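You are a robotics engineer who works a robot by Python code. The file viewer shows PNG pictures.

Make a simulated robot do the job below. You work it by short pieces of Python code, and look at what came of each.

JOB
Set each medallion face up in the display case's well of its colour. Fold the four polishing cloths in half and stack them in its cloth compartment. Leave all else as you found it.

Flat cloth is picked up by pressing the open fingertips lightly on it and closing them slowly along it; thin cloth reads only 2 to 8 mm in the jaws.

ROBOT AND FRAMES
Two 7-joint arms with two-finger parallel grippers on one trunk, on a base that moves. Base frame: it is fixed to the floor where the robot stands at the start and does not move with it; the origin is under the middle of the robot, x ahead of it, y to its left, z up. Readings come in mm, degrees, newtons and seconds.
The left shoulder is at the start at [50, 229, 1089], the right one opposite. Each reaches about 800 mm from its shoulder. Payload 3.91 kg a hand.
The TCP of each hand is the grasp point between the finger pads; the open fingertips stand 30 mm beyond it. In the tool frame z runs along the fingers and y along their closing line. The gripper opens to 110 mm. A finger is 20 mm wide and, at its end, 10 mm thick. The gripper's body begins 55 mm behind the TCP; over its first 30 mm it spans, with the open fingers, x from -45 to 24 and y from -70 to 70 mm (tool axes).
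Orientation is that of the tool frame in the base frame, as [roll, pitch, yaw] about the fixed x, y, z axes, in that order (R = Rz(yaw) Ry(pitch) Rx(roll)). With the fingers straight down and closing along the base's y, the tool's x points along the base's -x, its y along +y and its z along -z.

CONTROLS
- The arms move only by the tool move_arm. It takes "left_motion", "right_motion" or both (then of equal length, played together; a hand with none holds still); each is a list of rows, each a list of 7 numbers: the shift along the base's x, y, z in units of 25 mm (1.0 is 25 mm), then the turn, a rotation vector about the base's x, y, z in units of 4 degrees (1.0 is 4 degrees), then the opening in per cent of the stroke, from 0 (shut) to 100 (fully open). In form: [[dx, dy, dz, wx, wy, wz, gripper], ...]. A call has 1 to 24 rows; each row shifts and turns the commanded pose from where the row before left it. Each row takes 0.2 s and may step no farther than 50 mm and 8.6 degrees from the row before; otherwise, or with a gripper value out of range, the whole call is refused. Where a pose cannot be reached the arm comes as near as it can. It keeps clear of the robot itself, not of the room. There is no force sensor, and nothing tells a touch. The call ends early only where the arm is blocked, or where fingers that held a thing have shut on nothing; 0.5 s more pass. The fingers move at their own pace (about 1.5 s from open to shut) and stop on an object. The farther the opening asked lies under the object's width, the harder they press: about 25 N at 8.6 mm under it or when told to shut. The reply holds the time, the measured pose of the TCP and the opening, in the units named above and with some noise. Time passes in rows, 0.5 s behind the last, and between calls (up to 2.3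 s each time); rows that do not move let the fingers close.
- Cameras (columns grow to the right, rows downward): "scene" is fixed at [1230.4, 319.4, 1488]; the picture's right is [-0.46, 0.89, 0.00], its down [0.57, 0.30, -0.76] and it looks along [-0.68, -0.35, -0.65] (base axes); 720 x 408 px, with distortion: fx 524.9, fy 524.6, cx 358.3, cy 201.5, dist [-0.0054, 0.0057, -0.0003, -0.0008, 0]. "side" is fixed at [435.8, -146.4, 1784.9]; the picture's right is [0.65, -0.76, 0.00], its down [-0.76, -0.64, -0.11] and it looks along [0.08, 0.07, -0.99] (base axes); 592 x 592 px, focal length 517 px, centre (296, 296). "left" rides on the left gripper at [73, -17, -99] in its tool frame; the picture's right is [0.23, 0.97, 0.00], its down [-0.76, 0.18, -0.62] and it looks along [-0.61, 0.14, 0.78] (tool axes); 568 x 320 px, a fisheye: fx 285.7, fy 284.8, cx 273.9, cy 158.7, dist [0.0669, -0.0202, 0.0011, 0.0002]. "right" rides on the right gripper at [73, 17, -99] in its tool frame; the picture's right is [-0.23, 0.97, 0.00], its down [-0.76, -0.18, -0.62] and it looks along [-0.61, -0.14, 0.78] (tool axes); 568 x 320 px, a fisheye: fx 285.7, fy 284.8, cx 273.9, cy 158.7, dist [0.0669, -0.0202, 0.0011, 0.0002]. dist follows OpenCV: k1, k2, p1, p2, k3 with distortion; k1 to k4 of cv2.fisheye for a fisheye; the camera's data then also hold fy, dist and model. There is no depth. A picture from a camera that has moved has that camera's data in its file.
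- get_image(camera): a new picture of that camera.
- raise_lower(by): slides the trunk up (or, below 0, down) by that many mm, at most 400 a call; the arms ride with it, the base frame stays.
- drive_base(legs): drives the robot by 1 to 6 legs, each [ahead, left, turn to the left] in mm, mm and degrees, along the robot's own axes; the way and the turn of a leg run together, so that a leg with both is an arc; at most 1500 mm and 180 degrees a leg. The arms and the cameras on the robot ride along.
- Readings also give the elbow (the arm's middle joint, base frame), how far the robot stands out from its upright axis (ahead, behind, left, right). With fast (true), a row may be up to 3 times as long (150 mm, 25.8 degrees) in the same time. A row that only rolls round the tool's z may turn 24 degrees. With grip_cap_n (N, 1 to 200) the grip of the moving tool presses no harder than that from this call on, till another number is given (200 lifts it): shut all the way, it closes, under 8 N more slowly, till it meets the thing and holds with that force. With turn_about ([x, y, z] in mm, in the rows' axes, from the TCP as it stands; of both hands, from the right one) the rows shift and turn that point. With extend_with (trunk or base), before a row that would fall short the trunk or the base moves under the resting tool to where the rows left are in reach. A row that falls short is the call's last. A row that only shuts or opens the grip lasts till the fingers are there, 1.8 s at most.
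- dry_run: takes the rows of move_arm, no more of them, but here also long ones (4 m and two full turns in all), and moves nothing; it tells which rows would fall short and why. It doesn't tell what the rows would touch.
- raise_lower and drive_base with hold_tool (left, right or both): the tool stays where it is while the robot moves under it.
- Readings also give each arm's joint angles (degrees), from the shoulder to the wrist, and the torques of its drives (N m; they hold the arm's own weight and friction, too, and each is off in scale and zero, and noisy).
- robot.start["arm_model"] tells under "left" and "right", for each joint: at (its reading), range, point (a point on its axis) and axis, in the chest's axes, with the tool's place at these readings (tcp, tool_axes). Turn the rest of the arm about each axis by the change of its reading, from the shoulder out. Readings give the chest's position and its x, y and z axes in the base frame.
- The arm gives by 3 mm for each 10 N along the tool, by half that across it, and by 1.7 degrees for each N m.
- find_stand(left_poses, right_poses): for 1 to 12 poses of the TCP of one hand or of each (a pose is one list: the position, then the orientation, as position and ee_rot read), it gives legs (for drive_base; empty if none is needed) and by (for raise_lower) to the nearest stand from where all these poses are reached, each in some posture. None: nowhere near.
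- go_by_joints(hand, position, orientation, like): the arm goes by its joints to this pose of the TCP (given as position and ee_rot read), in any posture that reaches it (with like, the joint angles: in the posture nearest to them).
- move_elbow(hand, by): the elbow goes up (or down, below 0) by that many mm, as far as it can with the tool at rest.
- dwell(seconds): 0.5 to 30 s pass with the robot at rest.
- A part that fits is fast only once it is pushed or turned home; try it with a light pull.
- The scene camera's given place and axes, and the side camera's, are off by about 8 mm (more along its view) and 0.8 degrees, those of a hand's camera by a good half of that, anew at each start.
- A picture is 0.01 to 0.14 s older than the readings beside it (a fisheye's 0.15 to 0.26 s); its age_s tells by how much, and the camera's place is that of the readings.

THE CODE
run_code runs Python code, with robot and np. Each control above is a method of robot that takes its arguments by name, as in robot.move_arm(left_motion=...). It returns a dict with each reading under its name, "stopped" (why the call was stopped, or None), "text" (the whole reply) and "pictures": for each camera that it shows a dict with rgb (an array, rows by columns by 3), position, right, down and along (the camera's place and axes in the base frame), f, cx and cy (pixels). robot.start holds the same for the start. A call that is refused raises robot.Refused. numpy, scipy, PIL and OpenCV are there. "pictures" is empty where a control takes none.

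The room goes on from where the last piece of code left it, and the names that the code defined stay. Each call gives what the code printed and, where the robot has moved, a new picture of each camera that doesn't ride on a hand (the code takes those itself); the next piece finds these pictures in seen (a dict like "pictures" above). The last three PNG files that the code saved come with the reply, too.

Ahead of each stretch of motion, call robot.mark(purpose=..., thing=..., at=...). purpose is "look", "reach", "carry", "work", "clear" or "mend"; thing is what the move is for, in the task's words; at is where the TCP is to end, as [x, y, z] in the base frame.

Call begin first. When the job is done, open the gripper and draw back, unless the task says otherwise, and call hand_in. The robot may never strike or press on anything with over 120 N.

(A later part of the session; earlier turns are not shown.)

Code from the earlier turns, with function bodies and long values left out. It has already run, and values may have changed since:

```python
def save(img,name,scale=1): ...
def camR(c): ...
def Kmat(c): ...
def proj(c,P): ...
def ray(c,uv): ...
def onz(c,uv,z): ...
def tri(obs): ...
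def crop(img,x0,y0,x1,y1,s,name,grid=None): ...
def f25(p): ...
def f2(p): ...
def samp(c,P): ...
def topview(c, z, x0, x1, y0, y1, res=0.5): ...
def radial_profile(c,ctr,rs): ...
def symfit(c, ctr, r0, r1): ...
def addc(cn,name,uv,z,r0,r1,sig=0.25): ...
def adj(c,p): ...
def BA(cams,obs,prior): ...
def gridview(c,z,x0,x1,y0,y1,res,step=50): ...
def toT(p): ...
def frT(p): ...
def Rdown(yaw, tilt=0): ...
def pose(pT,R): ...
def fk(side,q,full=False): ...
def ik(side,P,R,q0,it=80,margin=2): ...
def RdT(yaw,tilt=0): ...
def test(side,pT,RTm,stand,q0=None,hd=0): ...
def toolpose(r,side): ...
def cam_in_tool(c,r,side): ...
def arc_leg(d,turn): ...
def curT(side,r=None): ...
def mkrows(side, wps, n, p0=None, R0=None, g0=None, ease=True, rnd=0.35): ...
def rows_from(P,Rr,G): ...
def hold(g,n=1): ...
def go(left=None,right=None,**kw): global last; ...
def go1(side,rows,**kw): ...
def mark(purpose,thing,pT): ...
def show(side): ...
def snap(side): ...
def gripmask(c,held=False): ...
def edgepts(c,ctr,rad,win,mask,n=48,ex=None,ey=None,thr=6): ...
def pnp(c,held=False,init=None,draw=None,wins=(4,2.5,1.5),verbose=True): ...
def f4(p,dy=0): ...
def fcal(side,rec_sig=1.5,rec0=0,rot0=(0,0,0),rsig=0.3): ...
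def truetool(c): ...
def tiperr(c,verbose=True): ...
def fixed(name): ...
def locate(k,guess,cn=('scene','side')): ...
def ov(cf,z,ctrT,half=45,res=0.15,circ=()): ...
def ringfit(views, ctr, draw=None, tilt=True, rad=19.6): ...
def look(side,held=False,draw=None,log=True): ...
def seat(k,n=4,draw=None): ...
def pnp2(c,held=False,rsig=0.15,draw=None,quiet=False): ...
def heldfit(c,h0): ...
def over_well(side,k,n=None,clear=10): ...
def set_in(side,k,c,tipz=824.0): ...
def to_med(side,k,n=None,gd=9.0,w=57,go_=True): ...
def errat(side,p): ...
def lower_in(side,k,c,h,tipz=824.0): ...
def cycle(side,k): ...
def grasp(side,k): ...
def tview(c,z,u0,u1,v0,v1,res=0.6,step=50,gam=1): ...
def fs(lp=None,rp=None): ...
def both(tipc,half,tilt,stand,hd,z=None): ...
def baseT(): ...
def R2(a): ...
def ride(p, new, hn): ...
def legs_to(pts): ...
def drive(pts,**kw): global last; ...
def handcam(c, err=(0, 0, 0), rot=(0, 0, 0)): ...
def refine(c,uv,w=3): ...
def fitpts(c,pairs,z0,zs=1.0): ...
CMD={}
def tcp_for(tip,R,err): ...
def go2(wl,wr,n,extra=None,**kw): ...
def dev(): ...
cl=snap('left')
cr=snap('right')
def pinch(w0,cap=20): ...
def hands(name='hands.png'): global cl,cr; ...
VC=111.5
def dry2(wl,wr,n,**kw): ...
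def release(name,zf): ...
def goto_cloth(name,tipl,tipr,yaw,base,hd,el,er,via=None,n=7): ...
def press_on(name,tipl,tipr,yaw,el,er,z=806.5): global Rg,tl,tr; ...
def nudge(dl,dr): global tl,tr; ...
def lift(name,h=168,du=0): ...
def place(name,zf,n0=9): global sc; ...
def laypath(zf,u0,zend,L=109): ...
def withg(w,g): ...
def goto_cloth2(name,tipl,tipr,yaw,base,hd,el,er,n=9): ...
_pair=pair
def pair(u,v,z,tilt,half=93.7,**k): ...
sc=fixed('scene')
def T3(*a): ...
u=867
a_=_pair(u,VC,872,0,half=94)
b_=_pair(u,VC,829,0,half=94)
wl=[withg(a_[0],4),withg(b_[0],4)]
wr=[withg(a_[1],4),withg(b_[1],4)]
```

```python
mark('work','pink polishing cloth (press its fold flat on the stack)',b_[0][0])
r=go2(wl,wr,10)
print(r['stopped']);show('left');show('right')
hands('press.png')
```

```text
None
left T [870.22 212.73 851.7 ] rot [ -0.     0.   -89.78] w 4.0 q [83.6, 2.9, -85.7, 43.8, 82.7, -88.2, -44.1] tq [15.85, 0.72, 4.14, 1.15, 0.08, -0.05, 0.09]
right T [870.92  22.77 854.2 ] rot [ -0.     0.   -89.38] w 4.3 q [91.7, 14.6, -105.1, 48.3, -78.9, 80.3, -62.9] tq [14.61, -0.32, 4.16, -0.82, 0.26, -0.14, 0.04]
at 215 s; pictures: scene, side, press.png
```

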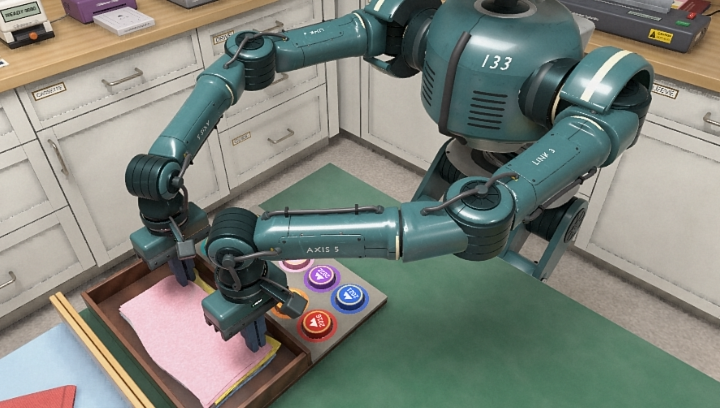

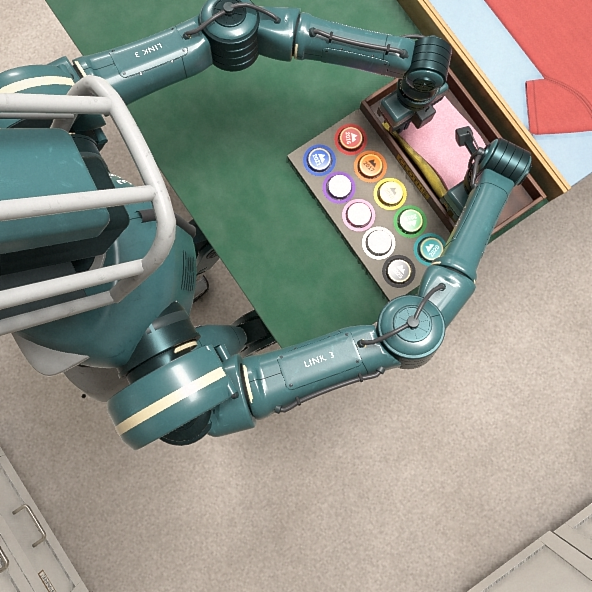

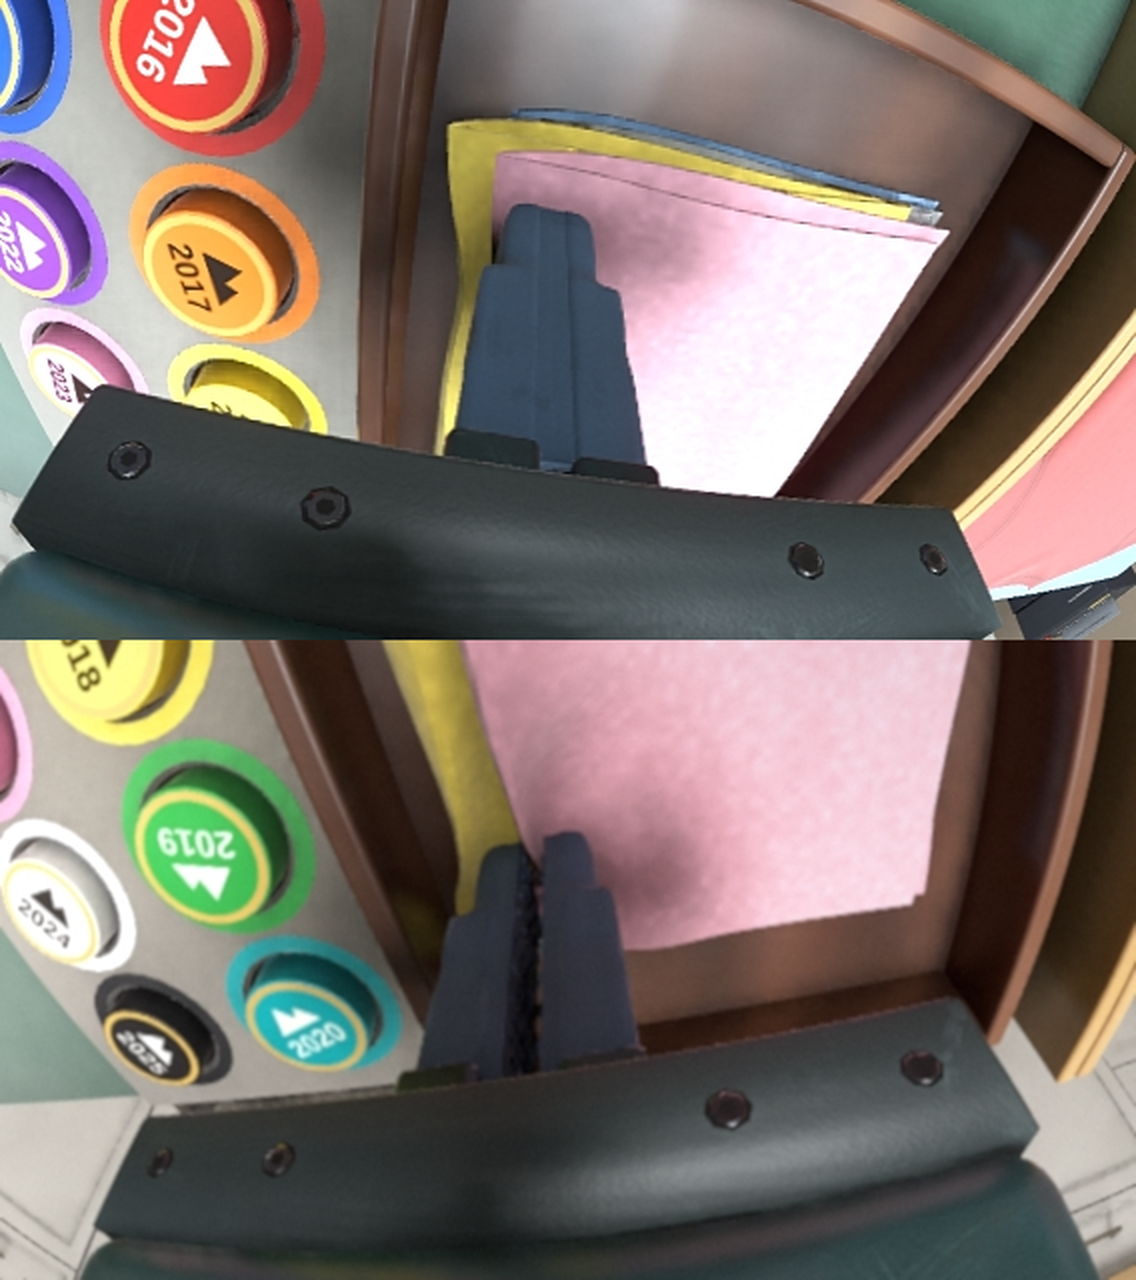

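```python
pl,Rl=CMD['left'];pr,Rr=CMD['right']
wl=[(pl+[0,0,25],None,4),(pl+[0,0,65],None,25),(pl+[-25,5,105],None,60)]
wr=[(pr+[0,0,25],None,4),(pr+[0,0,65],None,25),(pr+[-25,-5,105],None,60)]
print(dry2(wl,wr,6))
mark('clear','pink polishing cloth',wl[-1][0])
r=go2(wl,wr,6)
print(r['stopped']);show('left');show('right')
hands('up.png')
```

```text
every row is in reach
None
left T [845.33 218.04 956.9 ] rot [  0.16   0.16 -89.78] w 66.0 q [93.0, 8.2, -82.6, 56.0, 88.0, -98.3, -37.1] tq [15.81, 0.86, 5.13, 0.37, 0.09, -0.14, 0.0]
right T [846.11  17.94 958.5 ] rot [  0.    -0.16 -89.58] w 66.3 q [102.5, 20.6, -102.0, 59.6, -76.3, 89.5, -57.6] tq [14.79, -0.27, 5.36, -1.06, 0.1, -0.18, 0.07]
at 217 s; pictures: scene, side, up.png
```

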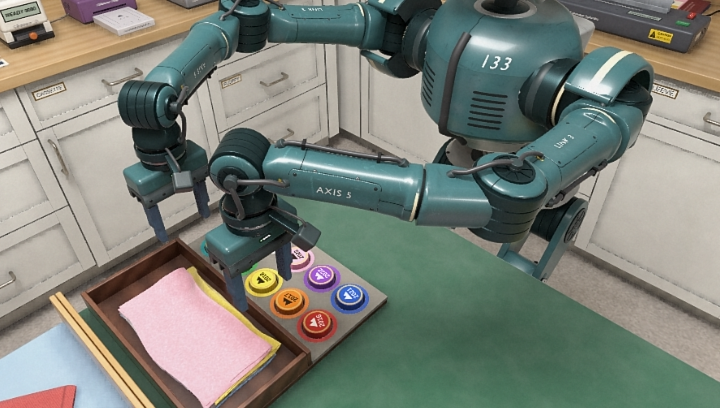

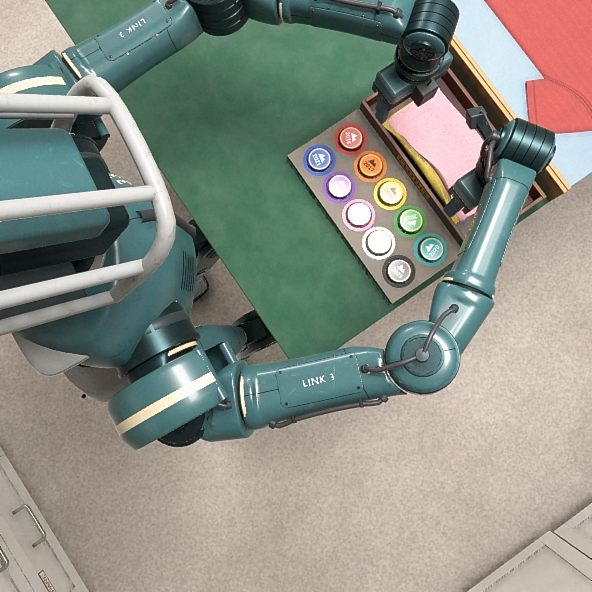

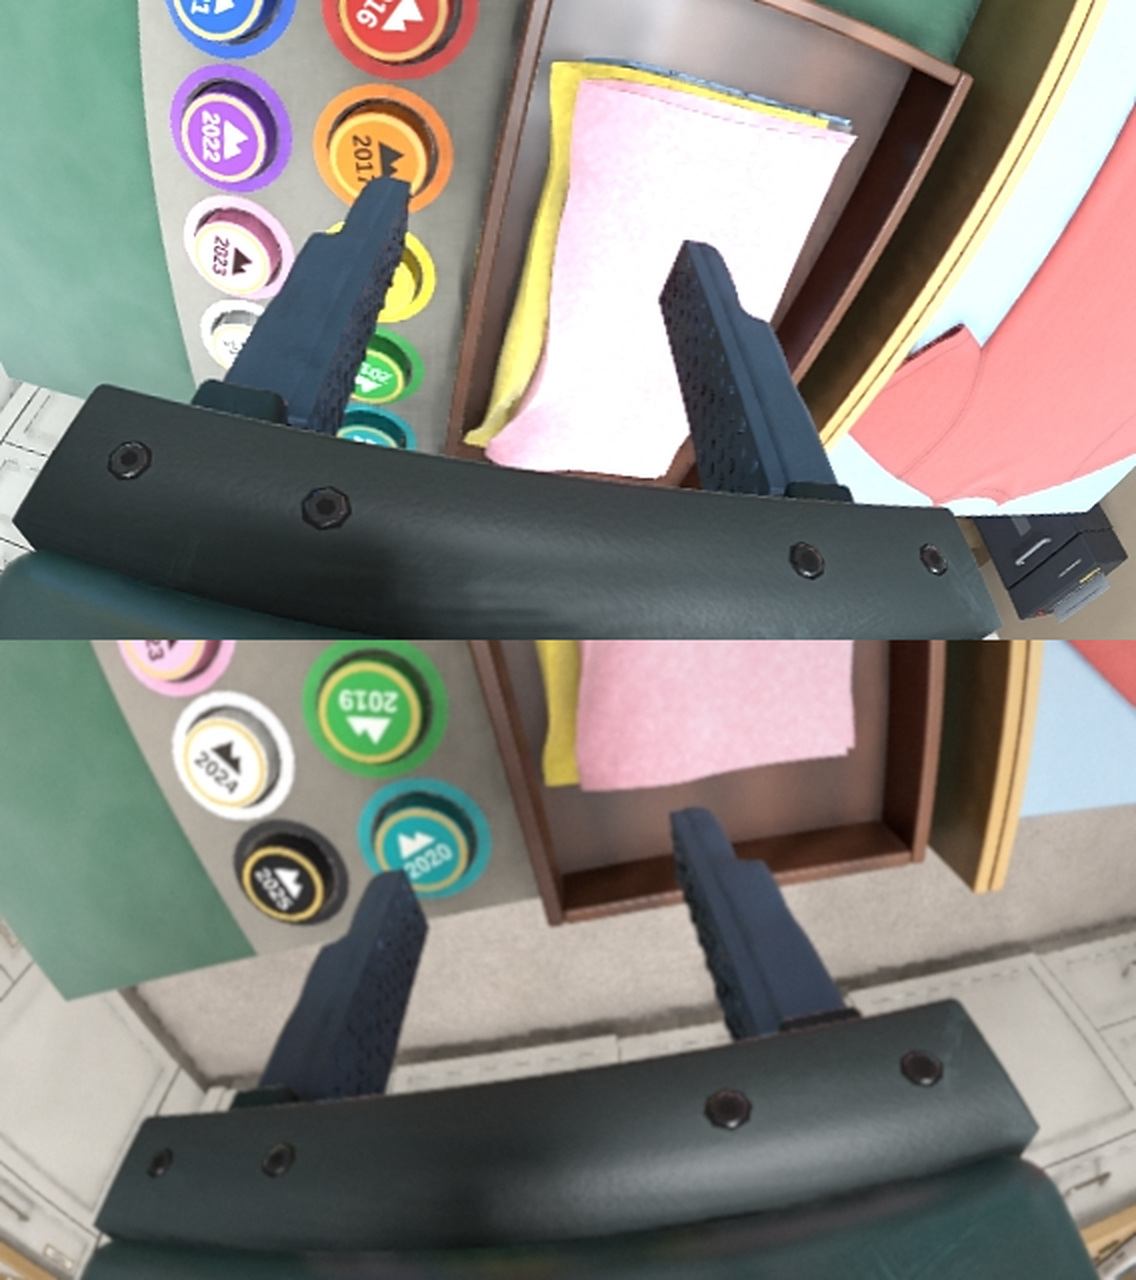

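```python
Rn=RdT(-89.6,0)
wl=[([640,380,1010],Rn,100)]; wr=[([630,10,1010],Rn,100)]
t=dry2(wl,wr,9);print(t)
if 'every row' in t:
    mark('clear','display case',wl[-1][0])
    r=go2(wl,wr,9)
    print(r['stopped']);show('left');show('right')
    sc=fixed('scene');sd=fixed('side')
    save(tview(sd,830,640,1040,-100,340,res=0.45),'final_top.png',1)
    crop(sc['rgb'],60,210,420,408,3,'final_scene.png')
    hands('final_hands.png')
```

```text
every row is in reach
None
left T [ 639.41  380.83 1009.3 ] rot [ -0.08  -0.08 -89.48] w 108.6 q [97.1, 52.4, -74.7, 123.0, 105.4, -104.9, -11.5] tq [9.57, -1.05, 4.83, -2.05, 0.03, 0.01, -0.01]
right T [ 629.16   10.16 1009.5 ] rot [  0.23   0.08 -89.48] w 107.9 q [117.6, 48.9, -99.9, 118.2, -68.9, 91.3, -27.3] tq [8.62, -2.62, 5.48, -2.28, 0.2, -0.01, -0.01]
at 219 s; pictures: scene, side, final_top.png, final_scene.png, final_hands.png
```

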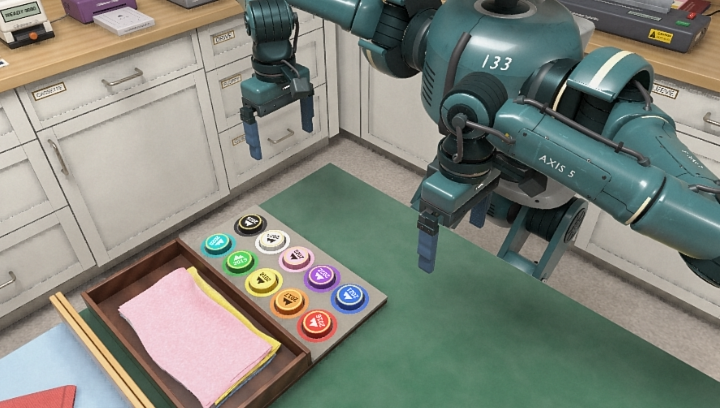

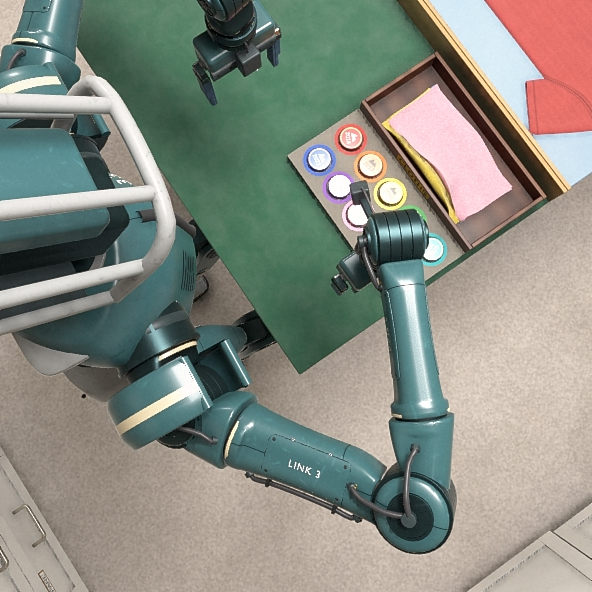

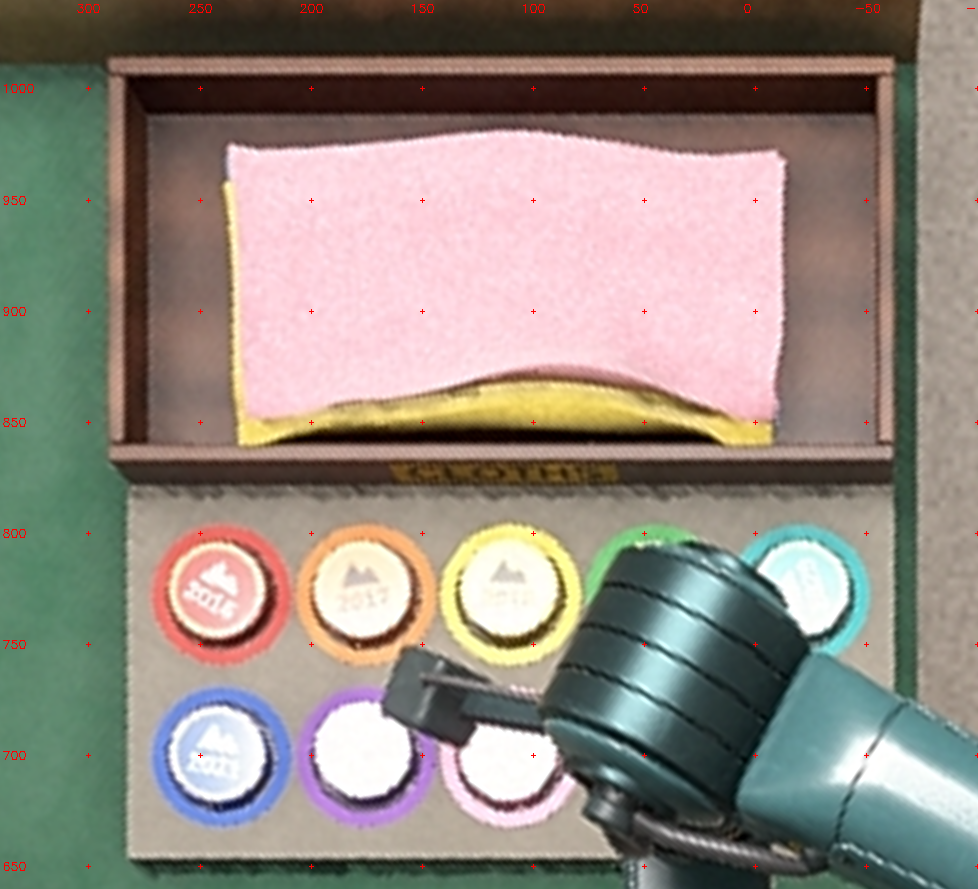

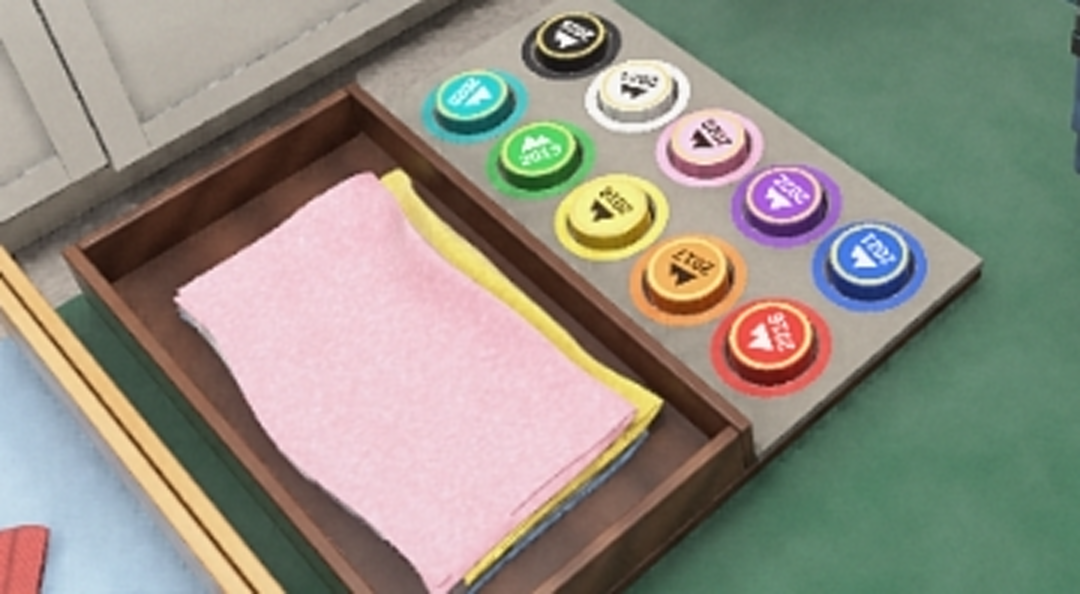

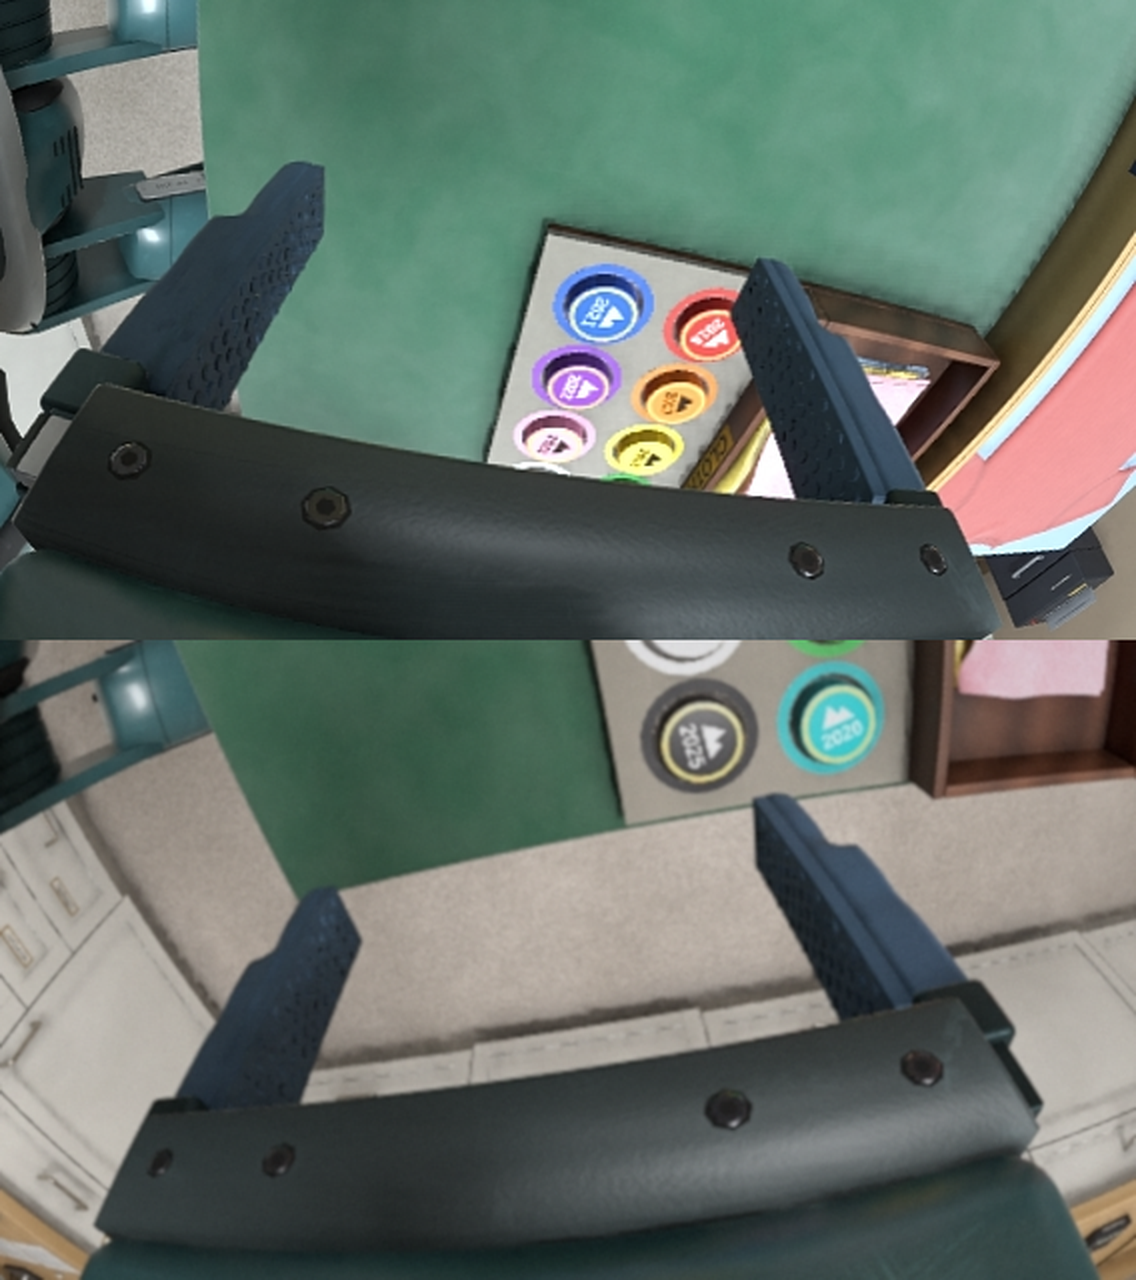

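```python
s0=robot.start['pictures']
save(np.vstack([s0['scene']['rgb'],sc['rgb']]),'cmp_scene.png',1.4)
save(np.hstack([s0['side']['rgb'],sd['rgb']]),'cmp_side.png',1.1)
```

```text
at 219 s; pictures: cmp_scene.png, cmp_side.png
```

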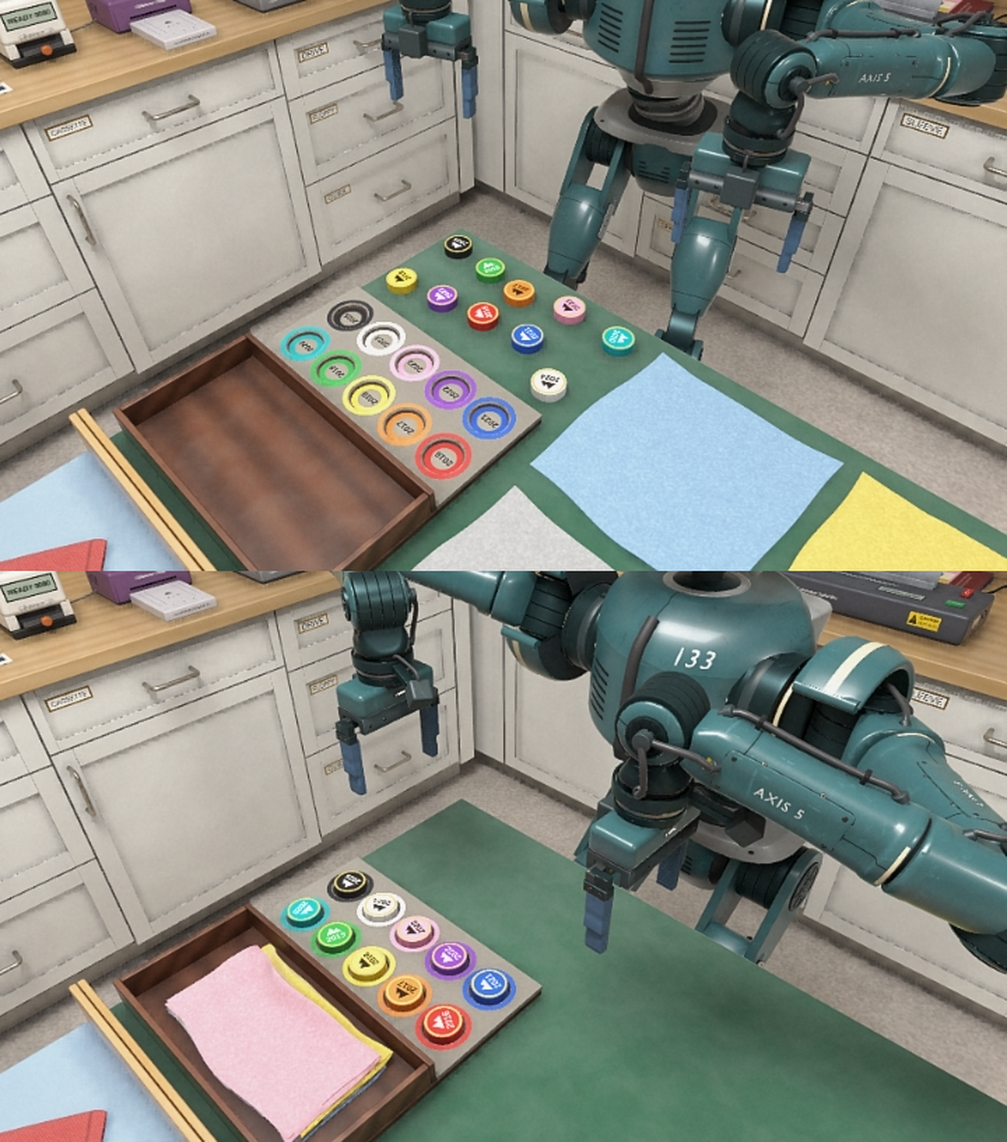

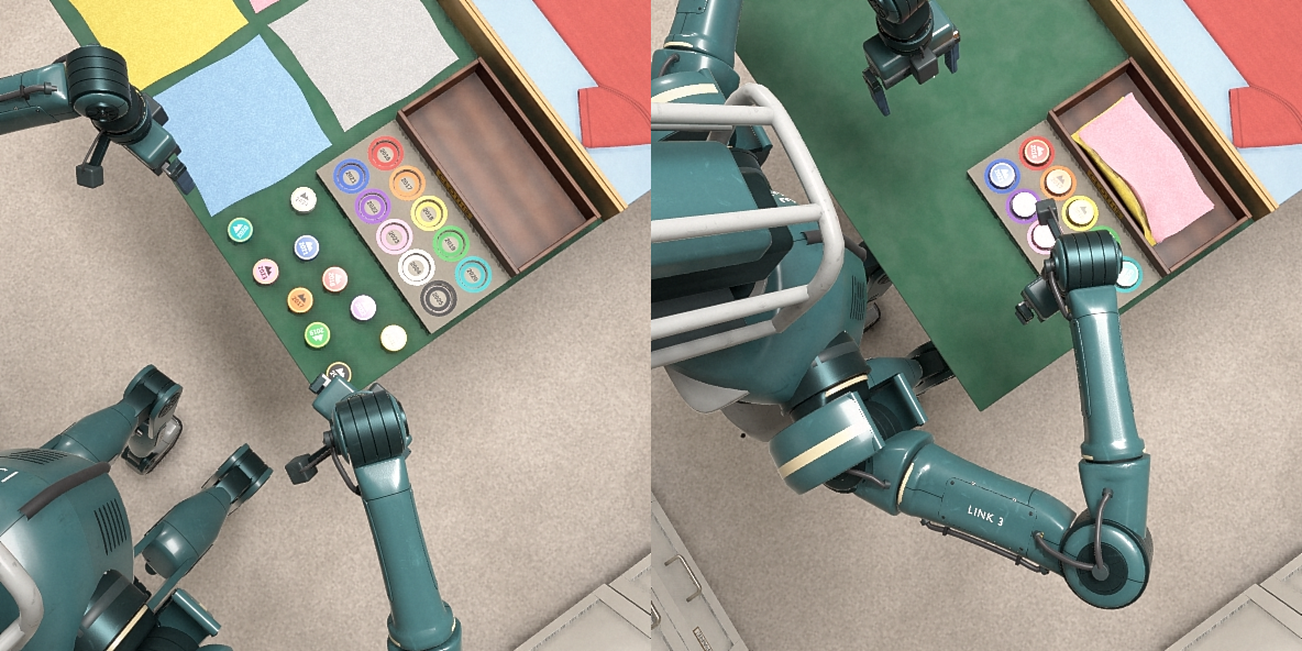

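Request:
hand_in()

```text
Handed in.
```

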